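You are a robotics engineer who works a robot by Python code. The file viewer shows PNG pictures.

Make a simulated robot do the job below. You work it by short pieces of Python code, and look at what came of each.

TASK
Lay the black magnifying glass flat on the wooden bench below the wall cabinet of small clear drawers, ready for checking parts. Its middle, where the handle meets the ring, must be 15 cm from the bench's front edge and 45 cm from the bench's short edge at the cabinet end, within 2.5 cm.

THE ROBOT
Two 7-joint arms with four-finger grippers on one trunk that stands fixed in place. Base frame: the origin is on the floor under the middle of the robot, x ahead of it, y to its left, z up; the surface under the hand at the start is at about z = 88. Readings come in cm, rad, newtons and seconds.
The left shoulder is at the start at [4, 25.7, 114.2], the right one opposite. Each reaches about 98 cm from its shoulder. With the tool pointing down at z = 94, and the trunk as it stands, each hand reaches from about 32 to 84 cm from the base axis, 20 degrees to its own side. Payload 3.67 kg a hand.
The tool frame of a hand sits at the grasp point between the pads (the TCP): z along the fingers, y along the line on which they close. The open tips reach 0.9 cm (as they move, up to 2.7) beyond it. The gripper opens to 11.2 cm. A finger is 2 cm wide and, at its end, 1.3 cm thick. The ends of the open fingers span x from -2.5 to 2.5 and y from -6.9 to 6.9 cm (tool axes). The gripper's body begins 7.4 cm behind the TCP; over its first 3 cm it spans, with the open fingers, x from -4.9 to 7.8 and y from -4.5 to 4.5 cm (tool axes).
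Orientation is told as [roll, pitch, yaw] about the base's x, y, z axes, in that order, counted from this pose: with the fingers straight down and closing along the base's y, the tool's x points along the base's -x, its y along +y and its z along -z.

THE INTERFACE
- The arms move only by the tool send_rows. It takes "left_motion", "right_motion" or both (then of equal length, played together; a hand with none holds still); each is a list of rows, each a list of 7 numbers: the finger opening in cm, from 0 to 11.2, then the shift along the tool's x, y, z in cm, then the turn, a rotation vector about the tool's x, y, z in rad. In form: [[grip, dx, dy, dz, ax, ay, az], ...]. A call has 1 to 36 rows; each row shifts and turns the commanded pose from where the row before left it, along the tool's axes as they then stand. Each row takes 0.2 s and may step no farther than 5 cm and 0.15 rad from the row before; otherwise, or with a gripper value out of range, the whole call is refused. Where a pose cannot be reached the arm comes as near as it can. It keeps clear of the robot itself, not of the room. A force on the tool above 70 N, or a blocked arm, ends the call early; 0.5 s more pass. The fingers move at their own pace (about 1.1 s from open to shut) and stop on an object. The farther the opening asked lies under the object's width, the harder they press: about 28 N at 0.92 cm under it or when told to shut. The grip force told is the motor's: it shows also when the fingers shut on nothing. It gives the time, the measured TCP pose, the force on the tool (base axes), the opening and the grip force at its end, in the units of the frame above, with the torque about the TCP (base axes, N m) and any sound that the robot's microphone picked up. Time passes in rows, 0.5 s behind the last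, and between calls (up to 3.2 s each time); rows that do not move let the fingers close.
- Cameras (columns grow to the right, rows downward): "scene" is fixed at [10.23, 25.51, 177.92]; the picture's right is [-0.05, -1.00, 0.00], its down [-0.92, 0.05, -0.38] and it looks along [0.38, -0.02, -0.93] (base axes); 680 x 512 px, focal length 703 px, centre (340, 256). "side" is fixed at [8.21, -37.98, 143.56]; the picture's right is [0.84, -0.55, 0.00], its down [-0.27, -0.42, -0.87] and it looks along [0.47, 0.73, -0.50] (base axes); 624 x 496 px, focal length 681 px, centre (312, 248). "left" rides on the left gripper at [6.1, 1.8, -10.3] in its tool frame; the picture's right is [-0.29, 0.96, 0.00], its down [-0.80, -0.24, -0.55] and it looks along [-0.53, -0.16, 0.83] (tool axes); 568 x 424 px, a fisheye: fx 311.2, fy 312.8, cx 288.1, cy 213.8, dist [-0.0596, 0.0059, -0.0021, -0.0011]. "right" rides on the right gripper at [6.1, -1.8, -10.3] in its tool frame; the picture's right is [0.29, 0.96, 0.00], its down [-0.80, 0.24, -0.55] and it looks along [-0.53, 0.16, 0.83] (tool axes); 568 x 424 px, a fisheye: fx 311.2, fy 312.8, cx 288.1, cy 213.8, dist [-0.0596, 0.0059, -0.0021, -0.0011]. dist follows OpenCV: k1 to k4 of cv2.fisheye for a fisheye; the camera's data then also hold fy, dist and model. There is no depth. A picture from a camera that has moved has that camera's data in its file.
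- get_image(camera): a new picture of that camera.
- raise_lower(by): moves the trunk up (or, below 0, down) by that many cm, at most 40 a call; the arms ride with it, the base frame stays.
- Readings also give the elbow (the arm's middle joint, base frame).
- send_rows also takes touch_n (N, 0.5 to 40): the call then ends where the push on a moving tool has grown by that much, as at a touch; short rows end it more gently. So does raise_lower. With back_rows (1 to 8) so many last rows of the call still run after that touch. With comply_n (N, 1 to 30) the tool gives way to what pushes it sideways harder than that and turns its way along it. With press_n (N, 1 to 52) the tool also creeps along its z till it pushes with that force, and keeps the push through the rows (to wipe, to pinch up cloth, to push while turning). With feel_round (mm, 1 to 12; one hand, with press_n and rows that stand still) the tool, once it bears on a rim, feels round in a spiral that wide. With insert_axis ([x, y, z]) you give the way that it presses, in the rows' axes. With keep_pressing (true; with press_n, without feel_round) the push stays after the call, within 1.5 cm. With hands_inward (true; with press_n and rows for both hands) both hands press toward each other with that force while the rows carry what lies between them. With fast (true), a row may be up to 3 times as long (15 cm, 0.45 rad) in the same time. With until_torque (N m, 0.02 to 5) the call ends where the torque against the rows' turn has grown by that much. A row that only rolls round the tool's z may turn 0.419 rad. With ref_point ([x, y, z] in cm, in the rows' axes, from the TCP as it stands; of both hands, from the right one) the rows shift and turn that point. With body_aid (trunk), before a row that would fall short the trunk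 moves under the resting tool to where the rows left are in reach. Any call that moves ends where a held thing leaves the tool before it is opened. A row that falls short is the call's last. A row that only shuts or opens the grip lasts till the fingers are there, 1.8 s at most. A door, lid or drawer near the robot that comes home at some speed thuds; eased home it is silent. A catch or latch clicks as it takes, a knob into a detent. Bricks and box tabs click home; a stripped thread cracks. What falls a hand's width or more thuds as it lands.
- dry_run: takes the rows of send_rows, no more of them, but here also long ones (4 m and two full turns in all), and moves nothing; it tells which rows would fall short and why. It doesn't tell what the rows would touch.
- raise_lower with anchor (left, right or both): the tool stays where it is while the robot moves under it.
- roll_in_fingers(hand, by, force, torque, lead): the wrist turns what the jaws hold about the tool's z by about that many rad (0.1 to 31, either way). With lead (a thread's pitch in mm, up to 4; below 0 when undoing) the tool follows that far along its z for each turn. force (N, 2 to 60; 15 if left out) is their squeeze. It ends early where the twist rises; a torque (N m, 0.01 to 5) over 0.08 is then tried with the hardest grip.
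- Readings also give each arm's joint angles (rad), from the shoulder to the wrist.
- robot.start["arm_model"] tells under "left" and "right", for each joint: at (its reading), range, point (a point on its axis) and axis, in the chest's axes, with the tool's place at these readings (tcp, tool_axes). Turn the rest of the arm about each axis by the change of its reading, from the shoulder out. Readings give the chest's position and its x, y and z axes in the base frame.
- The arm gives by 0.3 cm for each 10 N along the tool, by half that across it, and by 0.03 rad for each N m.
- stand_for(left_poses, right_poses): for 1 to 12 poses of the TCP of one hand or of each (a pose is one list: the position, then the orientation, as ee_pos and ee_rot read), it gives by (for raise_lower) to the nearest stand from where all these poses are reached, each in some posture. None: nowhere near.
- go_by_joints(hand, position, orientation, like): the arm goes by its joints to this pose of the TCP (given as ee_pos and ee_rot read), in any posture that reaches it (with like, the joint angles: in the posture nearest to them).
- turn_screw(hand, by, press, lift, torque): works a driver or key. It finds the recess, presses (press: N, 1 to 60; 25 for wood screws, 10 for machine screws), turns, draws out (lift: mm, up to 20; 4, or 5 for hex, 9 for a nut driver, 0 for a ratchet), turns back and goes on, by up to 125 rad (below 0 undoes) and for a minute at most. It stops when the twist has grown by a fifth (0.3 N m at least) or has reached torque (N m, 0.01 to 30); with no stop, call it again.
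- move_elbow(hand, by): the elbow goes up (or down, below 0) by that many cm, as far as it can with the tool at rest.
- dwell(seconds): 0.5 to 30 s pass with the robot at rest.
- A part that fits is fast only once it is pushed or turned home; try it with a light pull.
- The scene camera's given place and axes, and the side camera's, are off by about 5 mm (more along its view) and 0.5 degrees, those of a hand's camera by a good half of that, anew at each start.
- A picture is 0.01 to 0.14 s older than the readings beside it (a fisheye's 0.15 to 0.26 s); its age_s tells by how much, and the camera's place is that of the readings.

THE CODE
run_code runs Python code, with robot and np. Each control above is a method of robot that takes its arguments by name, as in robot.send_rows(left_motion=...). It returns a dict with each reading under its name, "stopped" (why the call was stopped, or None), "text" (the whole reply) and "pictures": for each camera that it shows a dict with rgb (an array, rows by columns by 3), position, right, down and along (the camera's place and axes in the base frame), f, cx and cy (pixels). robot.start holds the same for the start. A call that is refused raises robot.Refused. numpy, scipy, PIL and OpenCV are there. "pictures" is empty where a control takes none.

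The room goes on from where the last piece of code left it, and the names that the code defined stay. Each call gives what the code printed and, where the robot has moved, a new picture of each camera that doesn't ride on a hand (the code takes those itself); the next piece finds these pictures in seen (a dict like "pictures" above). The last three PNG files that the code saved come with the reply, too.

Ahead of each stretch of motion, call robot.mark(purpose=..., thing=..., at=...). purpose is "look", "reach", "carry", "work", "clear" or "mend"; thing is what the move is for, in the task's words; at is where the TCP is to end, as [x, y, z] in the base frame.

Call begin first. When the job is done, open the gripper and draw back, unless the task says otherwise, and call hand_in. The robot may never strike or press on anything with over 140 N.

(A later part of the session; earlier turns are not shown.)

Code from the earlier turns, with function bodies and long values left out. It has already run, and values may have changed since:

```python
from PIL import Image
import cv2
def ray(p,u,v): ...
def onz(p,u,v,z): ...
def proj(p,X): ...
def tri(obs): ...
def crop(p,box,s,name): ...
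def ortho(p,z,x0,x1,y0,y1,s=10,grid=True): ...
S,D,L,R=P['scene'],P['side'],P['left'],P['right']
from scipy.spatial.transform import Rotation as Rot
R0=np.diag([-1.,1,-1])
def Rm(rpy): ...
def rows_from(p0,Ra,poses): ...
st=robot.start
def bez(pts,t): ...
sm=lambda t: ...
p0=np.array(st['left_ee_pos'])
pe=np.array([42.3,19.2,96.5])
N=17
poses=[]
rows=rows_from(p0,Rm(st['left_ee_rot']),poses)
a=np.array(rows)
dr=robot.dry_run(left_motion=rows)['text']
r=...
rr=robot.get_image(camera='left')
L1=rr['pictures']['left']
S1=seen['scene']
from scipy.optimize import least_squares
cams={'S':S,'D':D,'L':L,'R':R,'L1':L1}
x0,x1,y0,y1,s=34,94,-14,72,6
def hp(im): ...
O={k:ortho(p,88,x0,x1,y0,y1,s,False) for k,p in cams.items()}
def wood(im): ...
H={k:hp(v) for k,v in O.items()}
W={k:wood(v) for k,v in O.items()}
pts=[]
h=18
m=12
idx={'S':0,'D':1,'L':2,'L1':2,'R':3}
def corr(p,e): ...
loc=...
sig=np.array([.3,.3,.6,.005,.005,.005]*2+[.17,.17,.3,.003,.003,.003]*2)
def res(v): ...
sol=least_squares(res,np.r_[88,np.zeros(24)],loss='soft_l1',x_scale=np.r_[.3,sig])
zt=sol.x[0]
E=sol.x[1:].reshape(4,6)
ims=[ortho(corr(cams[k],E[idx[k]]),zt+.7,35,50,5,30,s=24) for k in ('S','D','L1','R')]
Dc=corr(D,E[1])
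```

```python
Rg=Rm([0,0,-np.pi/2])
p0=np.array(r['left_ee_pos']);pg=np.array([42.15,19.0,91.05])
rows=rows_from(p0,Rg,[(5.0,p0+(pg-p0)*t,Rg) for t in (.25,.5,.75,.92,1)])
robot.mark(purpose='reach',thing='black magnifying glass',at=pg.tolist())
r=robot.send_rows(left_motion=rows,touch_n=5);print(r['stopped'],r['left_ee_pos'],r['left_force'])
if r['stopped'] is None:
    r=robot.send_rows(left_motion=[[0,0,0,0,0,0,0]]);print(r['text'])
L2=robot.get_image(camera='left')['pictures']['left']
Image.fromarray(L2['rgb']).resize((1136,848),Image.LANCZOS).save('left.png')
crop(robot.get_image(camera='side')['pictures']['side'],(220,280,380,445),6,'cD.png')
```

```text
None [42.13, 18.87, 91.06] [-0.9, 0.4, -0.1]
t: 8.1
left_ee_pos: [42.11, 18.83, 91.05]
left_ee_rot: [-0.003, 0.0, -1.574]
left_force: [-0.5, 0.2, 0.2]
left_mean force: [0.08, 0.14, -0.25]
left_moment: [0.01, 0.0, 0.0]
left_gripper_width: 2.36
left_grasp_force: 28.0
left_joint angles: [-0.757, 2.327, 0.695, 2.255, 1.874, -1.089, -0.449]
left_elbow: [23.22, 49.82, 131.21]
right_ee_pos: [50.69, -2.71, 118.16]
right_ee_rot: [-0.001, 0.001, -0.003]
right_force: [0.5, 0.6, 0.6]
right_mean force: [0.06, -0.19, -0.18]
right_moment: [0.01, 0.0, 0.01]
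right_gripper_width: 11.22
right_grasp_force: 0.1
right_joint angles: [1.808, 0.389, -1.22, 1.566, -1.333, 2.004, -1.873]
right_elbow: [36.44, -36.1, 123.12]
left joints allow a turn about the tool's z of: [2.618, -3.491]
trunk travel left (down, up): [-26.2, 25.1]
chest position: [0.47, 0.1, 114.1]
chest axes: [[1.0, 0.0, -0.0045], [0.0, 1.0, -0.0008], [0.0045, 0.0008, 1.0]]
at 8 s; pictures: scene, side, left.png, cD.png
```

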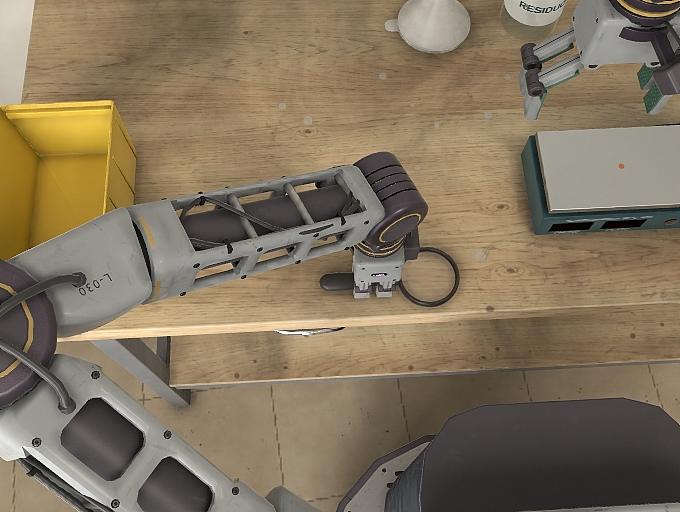

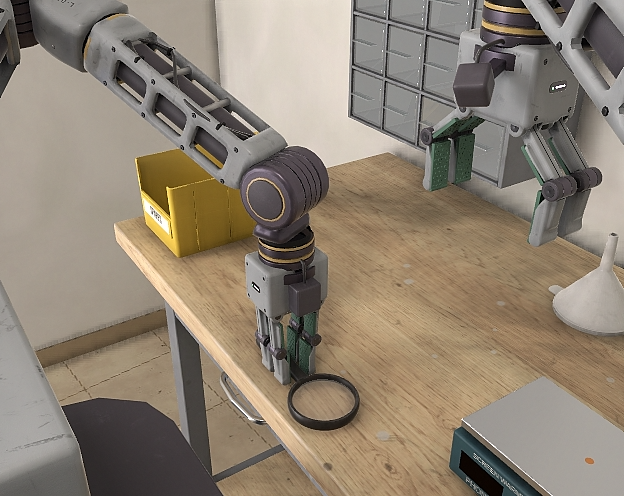

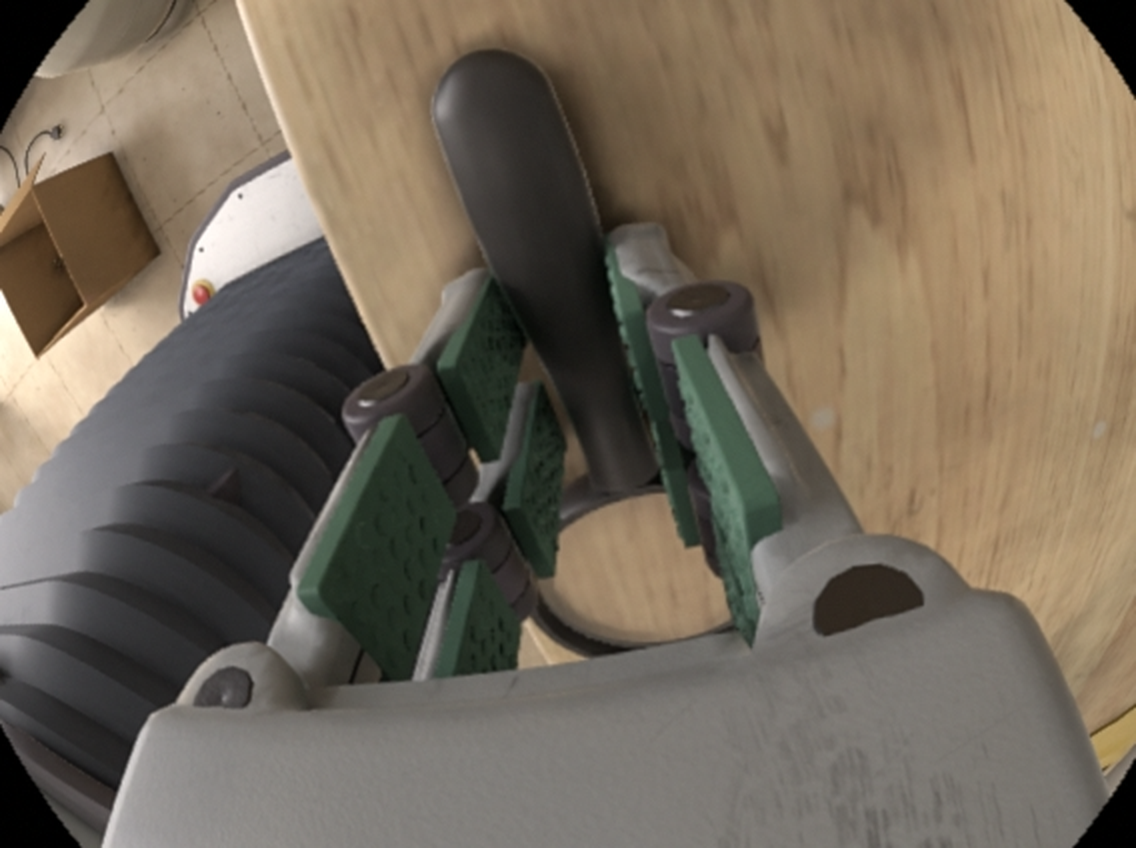

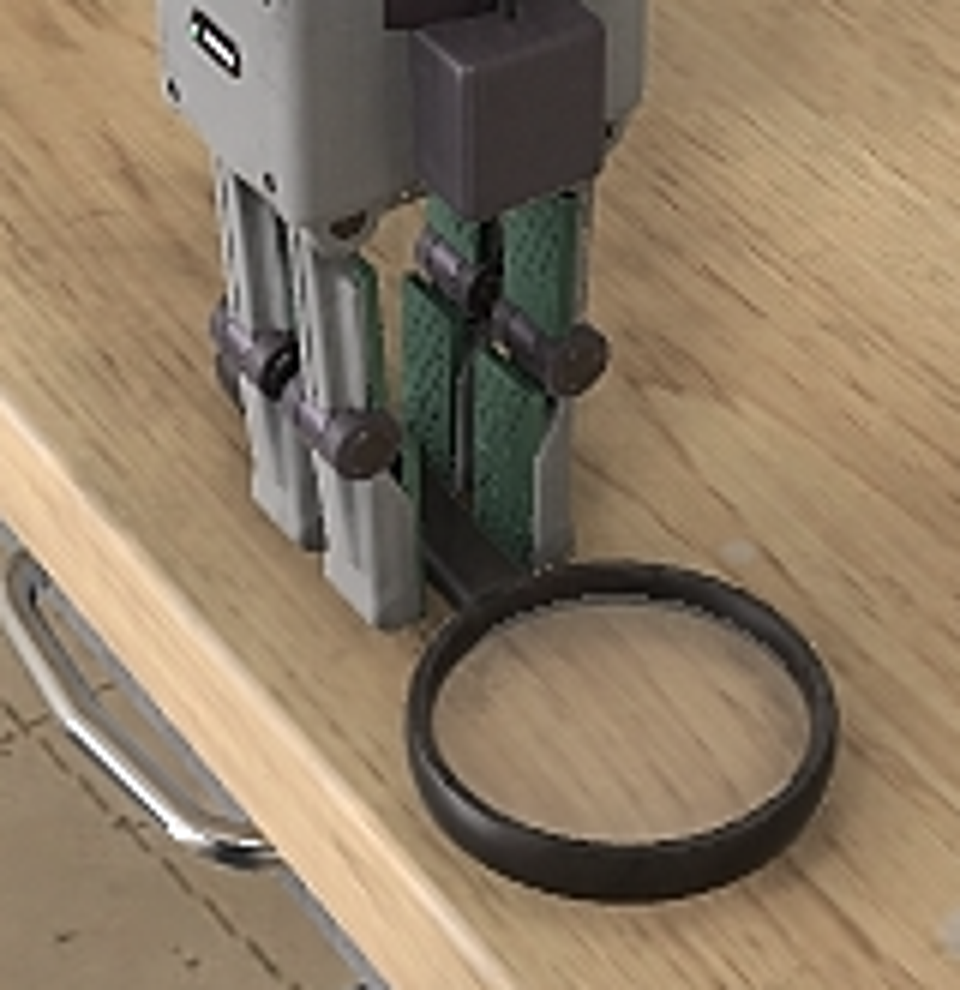

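```python
p0=np.array(r['left_ee_pos']);pt=p0+[9.95,9.0,0]
pe=pt+[0,0,1.5]
N=11
rows=rows_from(p0,Rg,[(0,bez([p0,p0+[0,0,6.5],pt+[0,0,6.5],pe],sm(i/N)),Rg) for i in range(1,N+1)])
robot.mark(purpose='carry',thing='black magnifying glass',at=pt.tolist())
r=robot.send_rows(left_motion=rows);print(r['text'])
L3=robot.get_image(camera='left')['pictures']['left']
Image.fromarray(L3['rgb']).resize((1136,848),Image.LANCZOS).save('left.png')
crop(robot.get_image(camera='side')['pictures']['side'],(250,230,410,395),6,'cD.png')
```

```text
t: 10.6
left_ee_pos: [52.08, 27.96, 92.45]
left_ee_rot: [0.002, 0.001, -1.574]
left_force: [1.0, 0.4, -1.6]
left_moment: [0.09, -0.01, -0.02]
left_gripper_width: 2.36
left_grasp_force: 28.2
left_joint angles: [-0.792, 2.248, 0.663, 1.955, 1.92, -1.183, -0.796]
left_elbow: [22.79, 52.13, 129.02]
right_ee_pos: [50.68, -2.69, 118.16]
right_ee_rot: [-0.001, 0.001, -0.001]
right_force: [-0.3, -0.7, -0.9]
right_moment: [0.01, 0.01, 0.02]
right_gripper_width: 11.22
right_grasp_force: 0.0
right_joint angles: [1.808, 0.389, -1.22, 1.567, -1.333, 2.004, -1.871]
right_elbow: [36.44, -36.1, 123.12]
left joints allow a turn about the tool's z of: [2.269, -3.84]
trunk travel left (down, up): [-26.2, 25.1]
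chest position: [0.51, 0.13, 114.1]
chest axes: [[1.0, 0.0, -0.0048], [0.0, 1.0, -0.0011], [0.0048, 0.0011, 1.0]]
at 11 s; pictures: scene, side, left.png, cD.png
```

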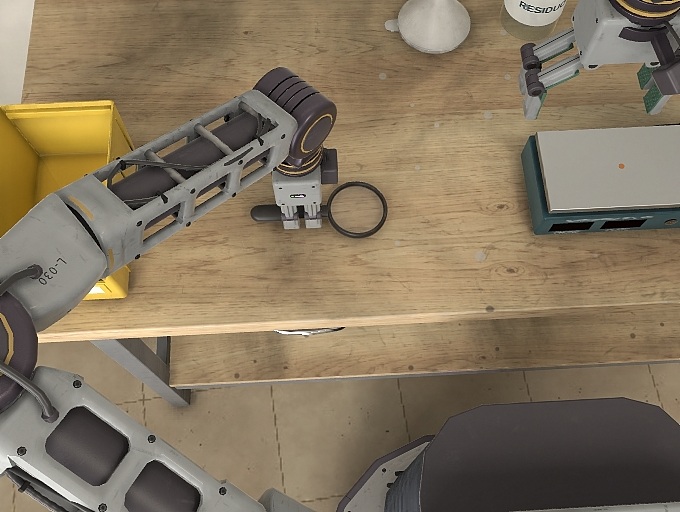

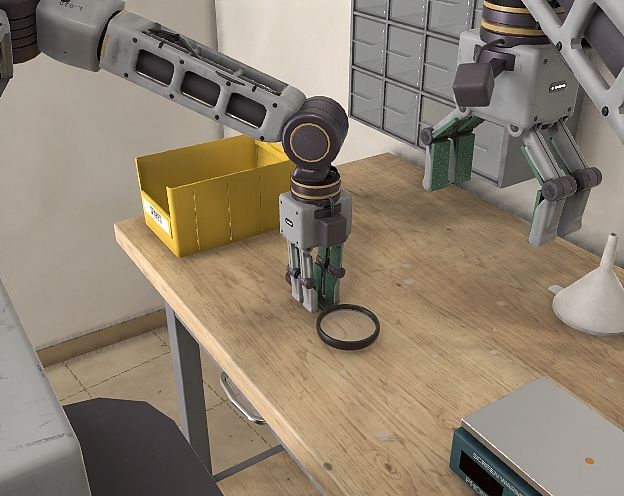

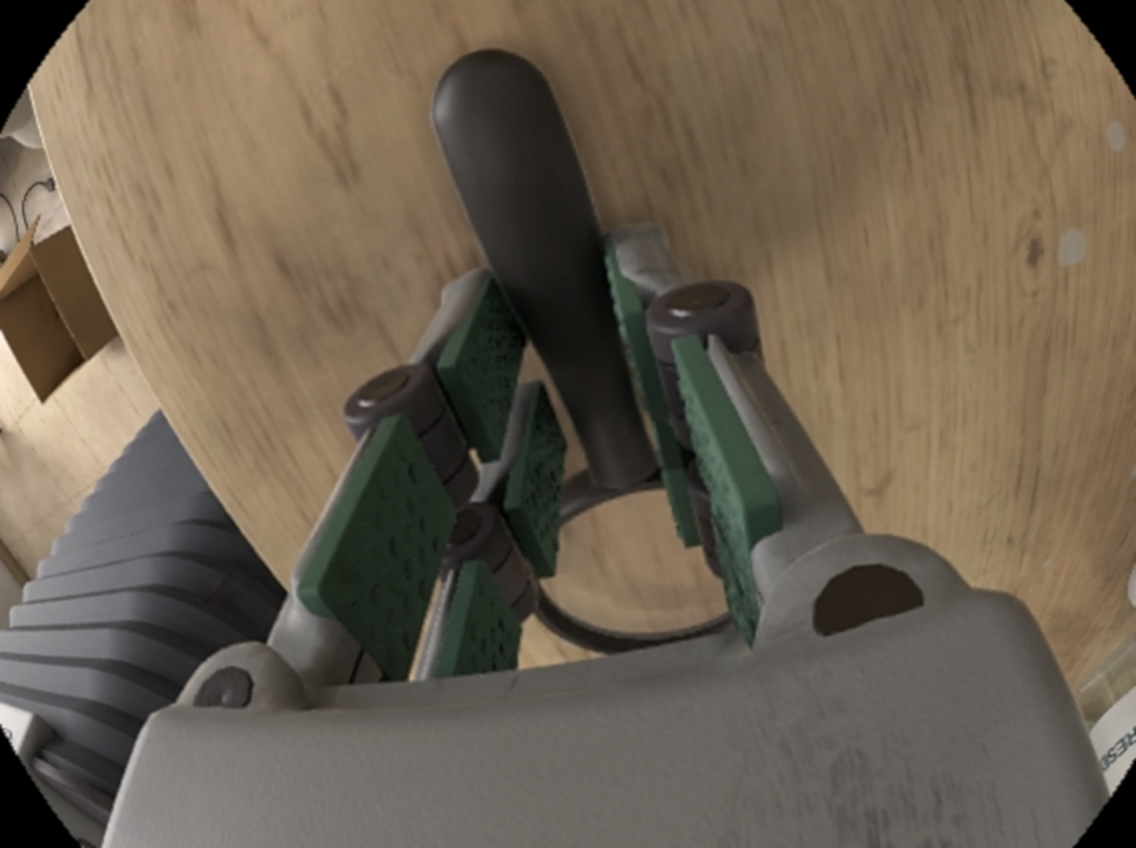

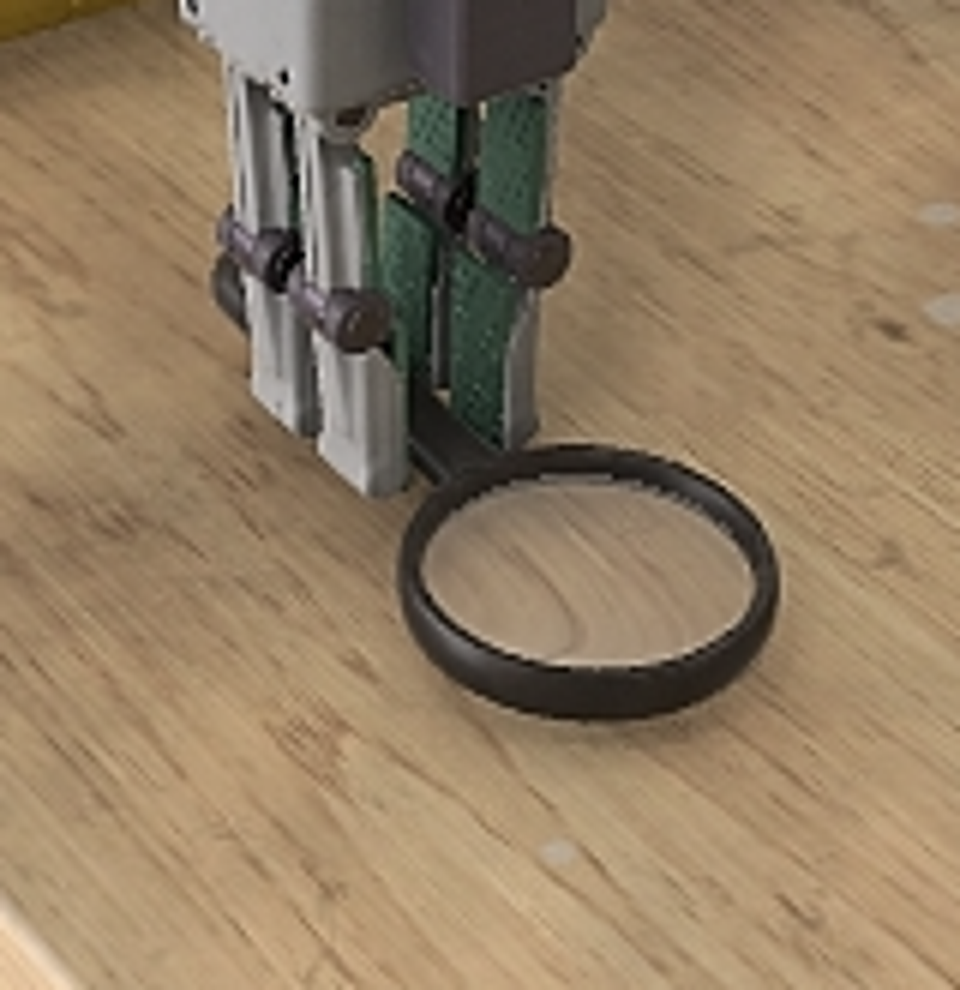

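```python
robot.mark(purpose='carry',thing='black magnifying glass',at=[52.08,27.96,91.0])
r=robot.send_rows(left_motion=[[0,0,0,d,0,0,0] for d in (.45,.4,.3,.2,.15)],touch_n=4);print(r['text'])
```

```text
t: 12.0
left_ee_pos: [52.2, 27.87, 90.95]
left_ee_rot: [0.0, -0.002, -1.573]
left_force: [-1.0, -0.2, -0.5]
left_moment: [-0.05, 0.0, -0.03]
left_gripper_width: 2.36
left_grasp_force: 27.2
left_joint angles: [-0.819, 2.253, 0.653, 1.951, 1.906, -1.155, -0.794]
left_elbow: [22.87, 51.5, 128.38]
right_ee_pos: [50.68, -2.68, 118.16]
right_ee_rot: [-0.001, 0.001, -0.001]
right_force: [-0.5, 0.1, -0.5]
right_moment: [-0.01, -0.01, 0.0]
right_gripper_width: 11.22
right_grasp_force: 0.0
right_joint angles: [1.808, 0.389, -1.22, 1.567, -1.333, 2.004, -1.873]
right_elbow: [36.44, -36.1, 123.12]
left joints allow a turn about the tool's z of: [2.269, -3.84]
trunk travel left (down, up): [-26.2, 25.1]
chest position: [0.5, 0.13, 114.1]
chest axes: [[1.0, 0.0, -0.0047], [0.0, 1.0, -0.0012], [0.0047, 0.0012, 1.0]]
at 12 s; pictures: scene, side
```

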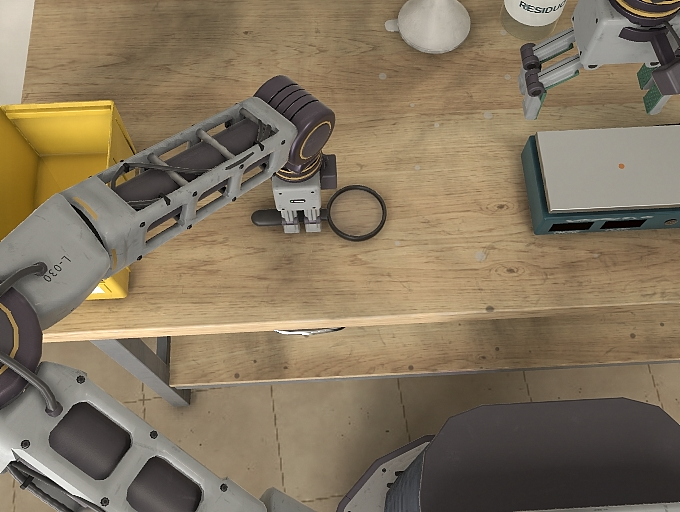

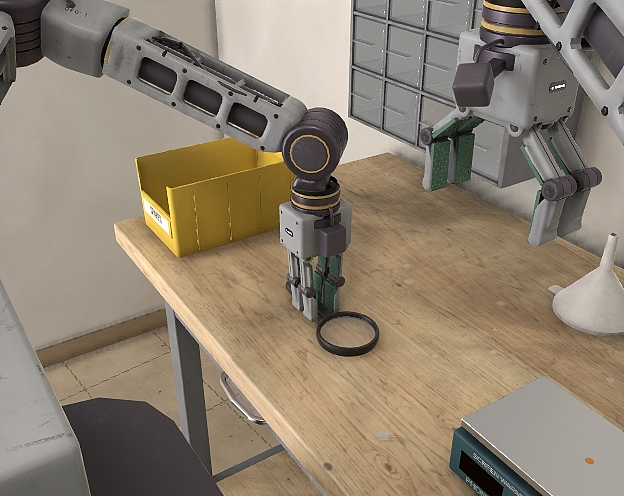

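```python
p0=np.array(r['left_ee_pos']);pe=p0+[-1.5,9,21]
robot.mark(purpose='clear',thing='black magnifying glass',at=pe.tolist())
N=10
poses=[(5.0,p0,Rg)]+[(min(11.2,5+max(0,i-2)*1.1),bez([p0,p0+[0,0,14],pe],sm(i/N)),Rg) for i in range(1,N+1)]
r=robot.send_rows(left_motion=rows_from(p0,Rg,poses));print(r['text'])
F={c:robot.get_image(camera=c)['pictures'][c] for c in ('scene','side','left','right')}
ims=[]
for c,e in zip(('scene','side','left','right'),E):
    im=ortho(corr(F[c],e),zt+.8,33,60,10,42,s=18)
    cv2.circle(im,(int((42-24.8)*18),int((60-52.1)*18)),45,(0,255,0),1);cv2.drawMarker(im,(int((42-24.8)*18),int((60-52.1)*18)),(0,255,0))
    ims.append(im)
Image.fromarray(np.vstack([np.hstack(ims[:2]),np.hstack(ims[2:])])).save('o4.png')
```

```text
t: 14.8
left_ee_pos: [50.52, 36.98, 111.91]
left_ee_rot: [0.003, -0.004, -1.576]
left_force: [0.0, 0.1, 0.2]
left_moment: [-0.02, 0.0, 0.0]
left_gripper_width: 11.15
left_grasp_force: 0.0
left_joint angles: [-0.468, 2.073, 0.731, 1.82, 2.053, -1.641, -1.018]
left_elbow: [14.77, 55.27, 129.99]
right_ee_pos: [50.67, -2.7, 118.16]
right_ee_rot: [-0.001, 0.001, -0.001]
right_force: [0.1, -0.2, 0.4]
right_moment: [0.01, -0.01, 0.03]
right_gripper_width: 11.22
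right_grasp_force: 0.1
right_joint angles: [1.806, 0.391, -1.22, 1.567, -1.333, 2.002, -1.873]
right_elbow: [36.44, -36.1, 123.12]
left joints allow a turn about the tool's z of: [1.92, -4.189]
trunk travel left (down, up): [-26.2, 25.1]
chest position: [0.53, 0.17, 114.23]
chest axes: [[1.0, 0.0, -0.0043], [0.0, 1.0, -0.0014], [0.0043, 0.0014, 1.0]]
at 15 s; pictures: scene, side, o4.png
```

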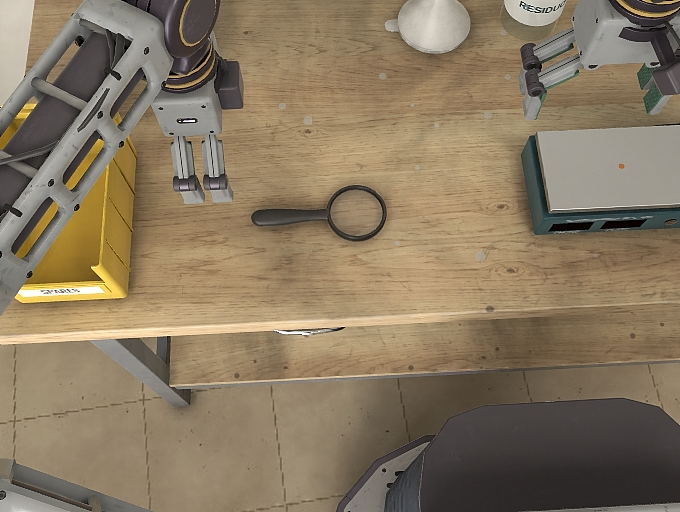

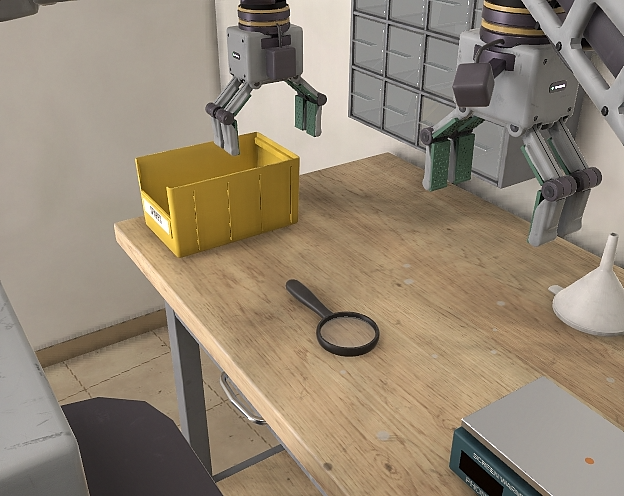

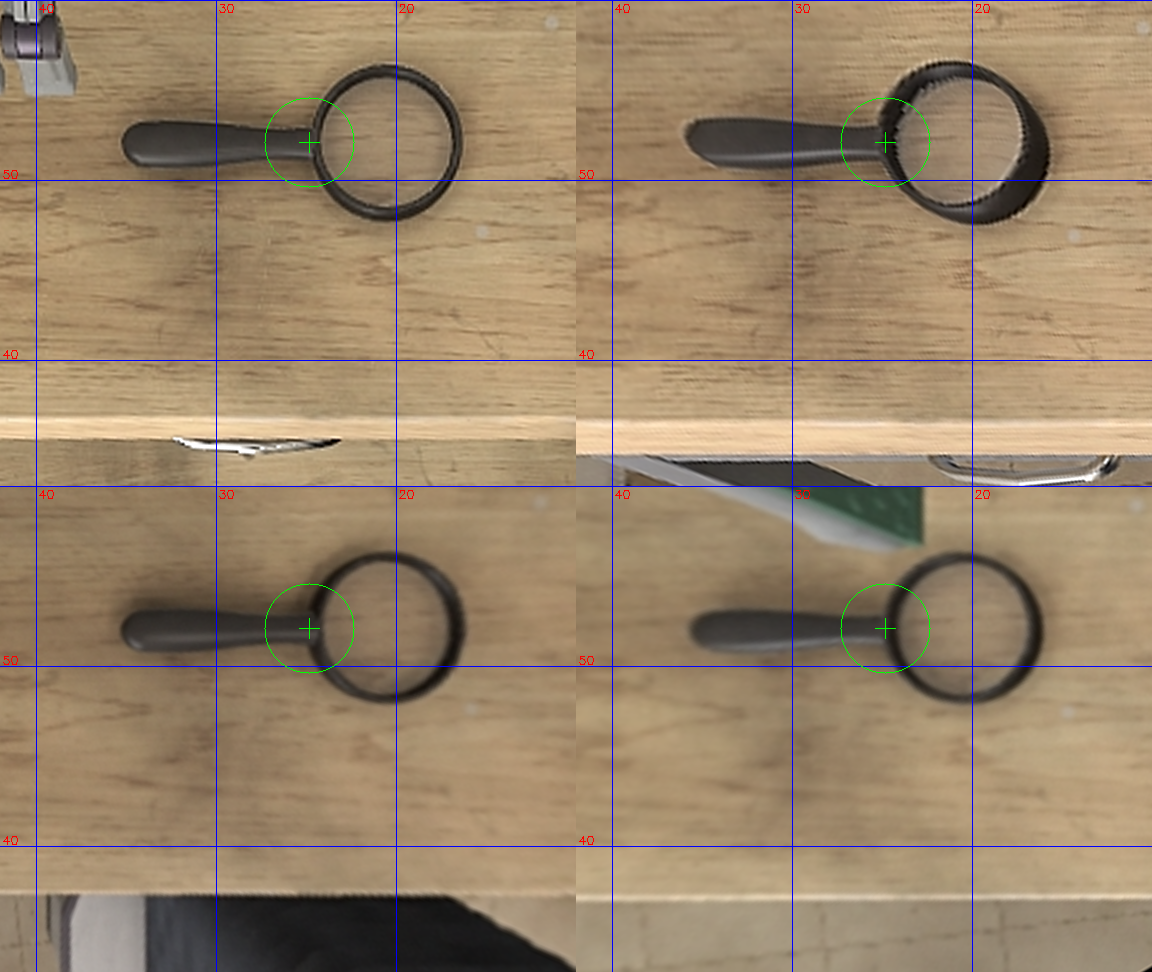

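Request:
hand_in()

```text
Handed in.
```

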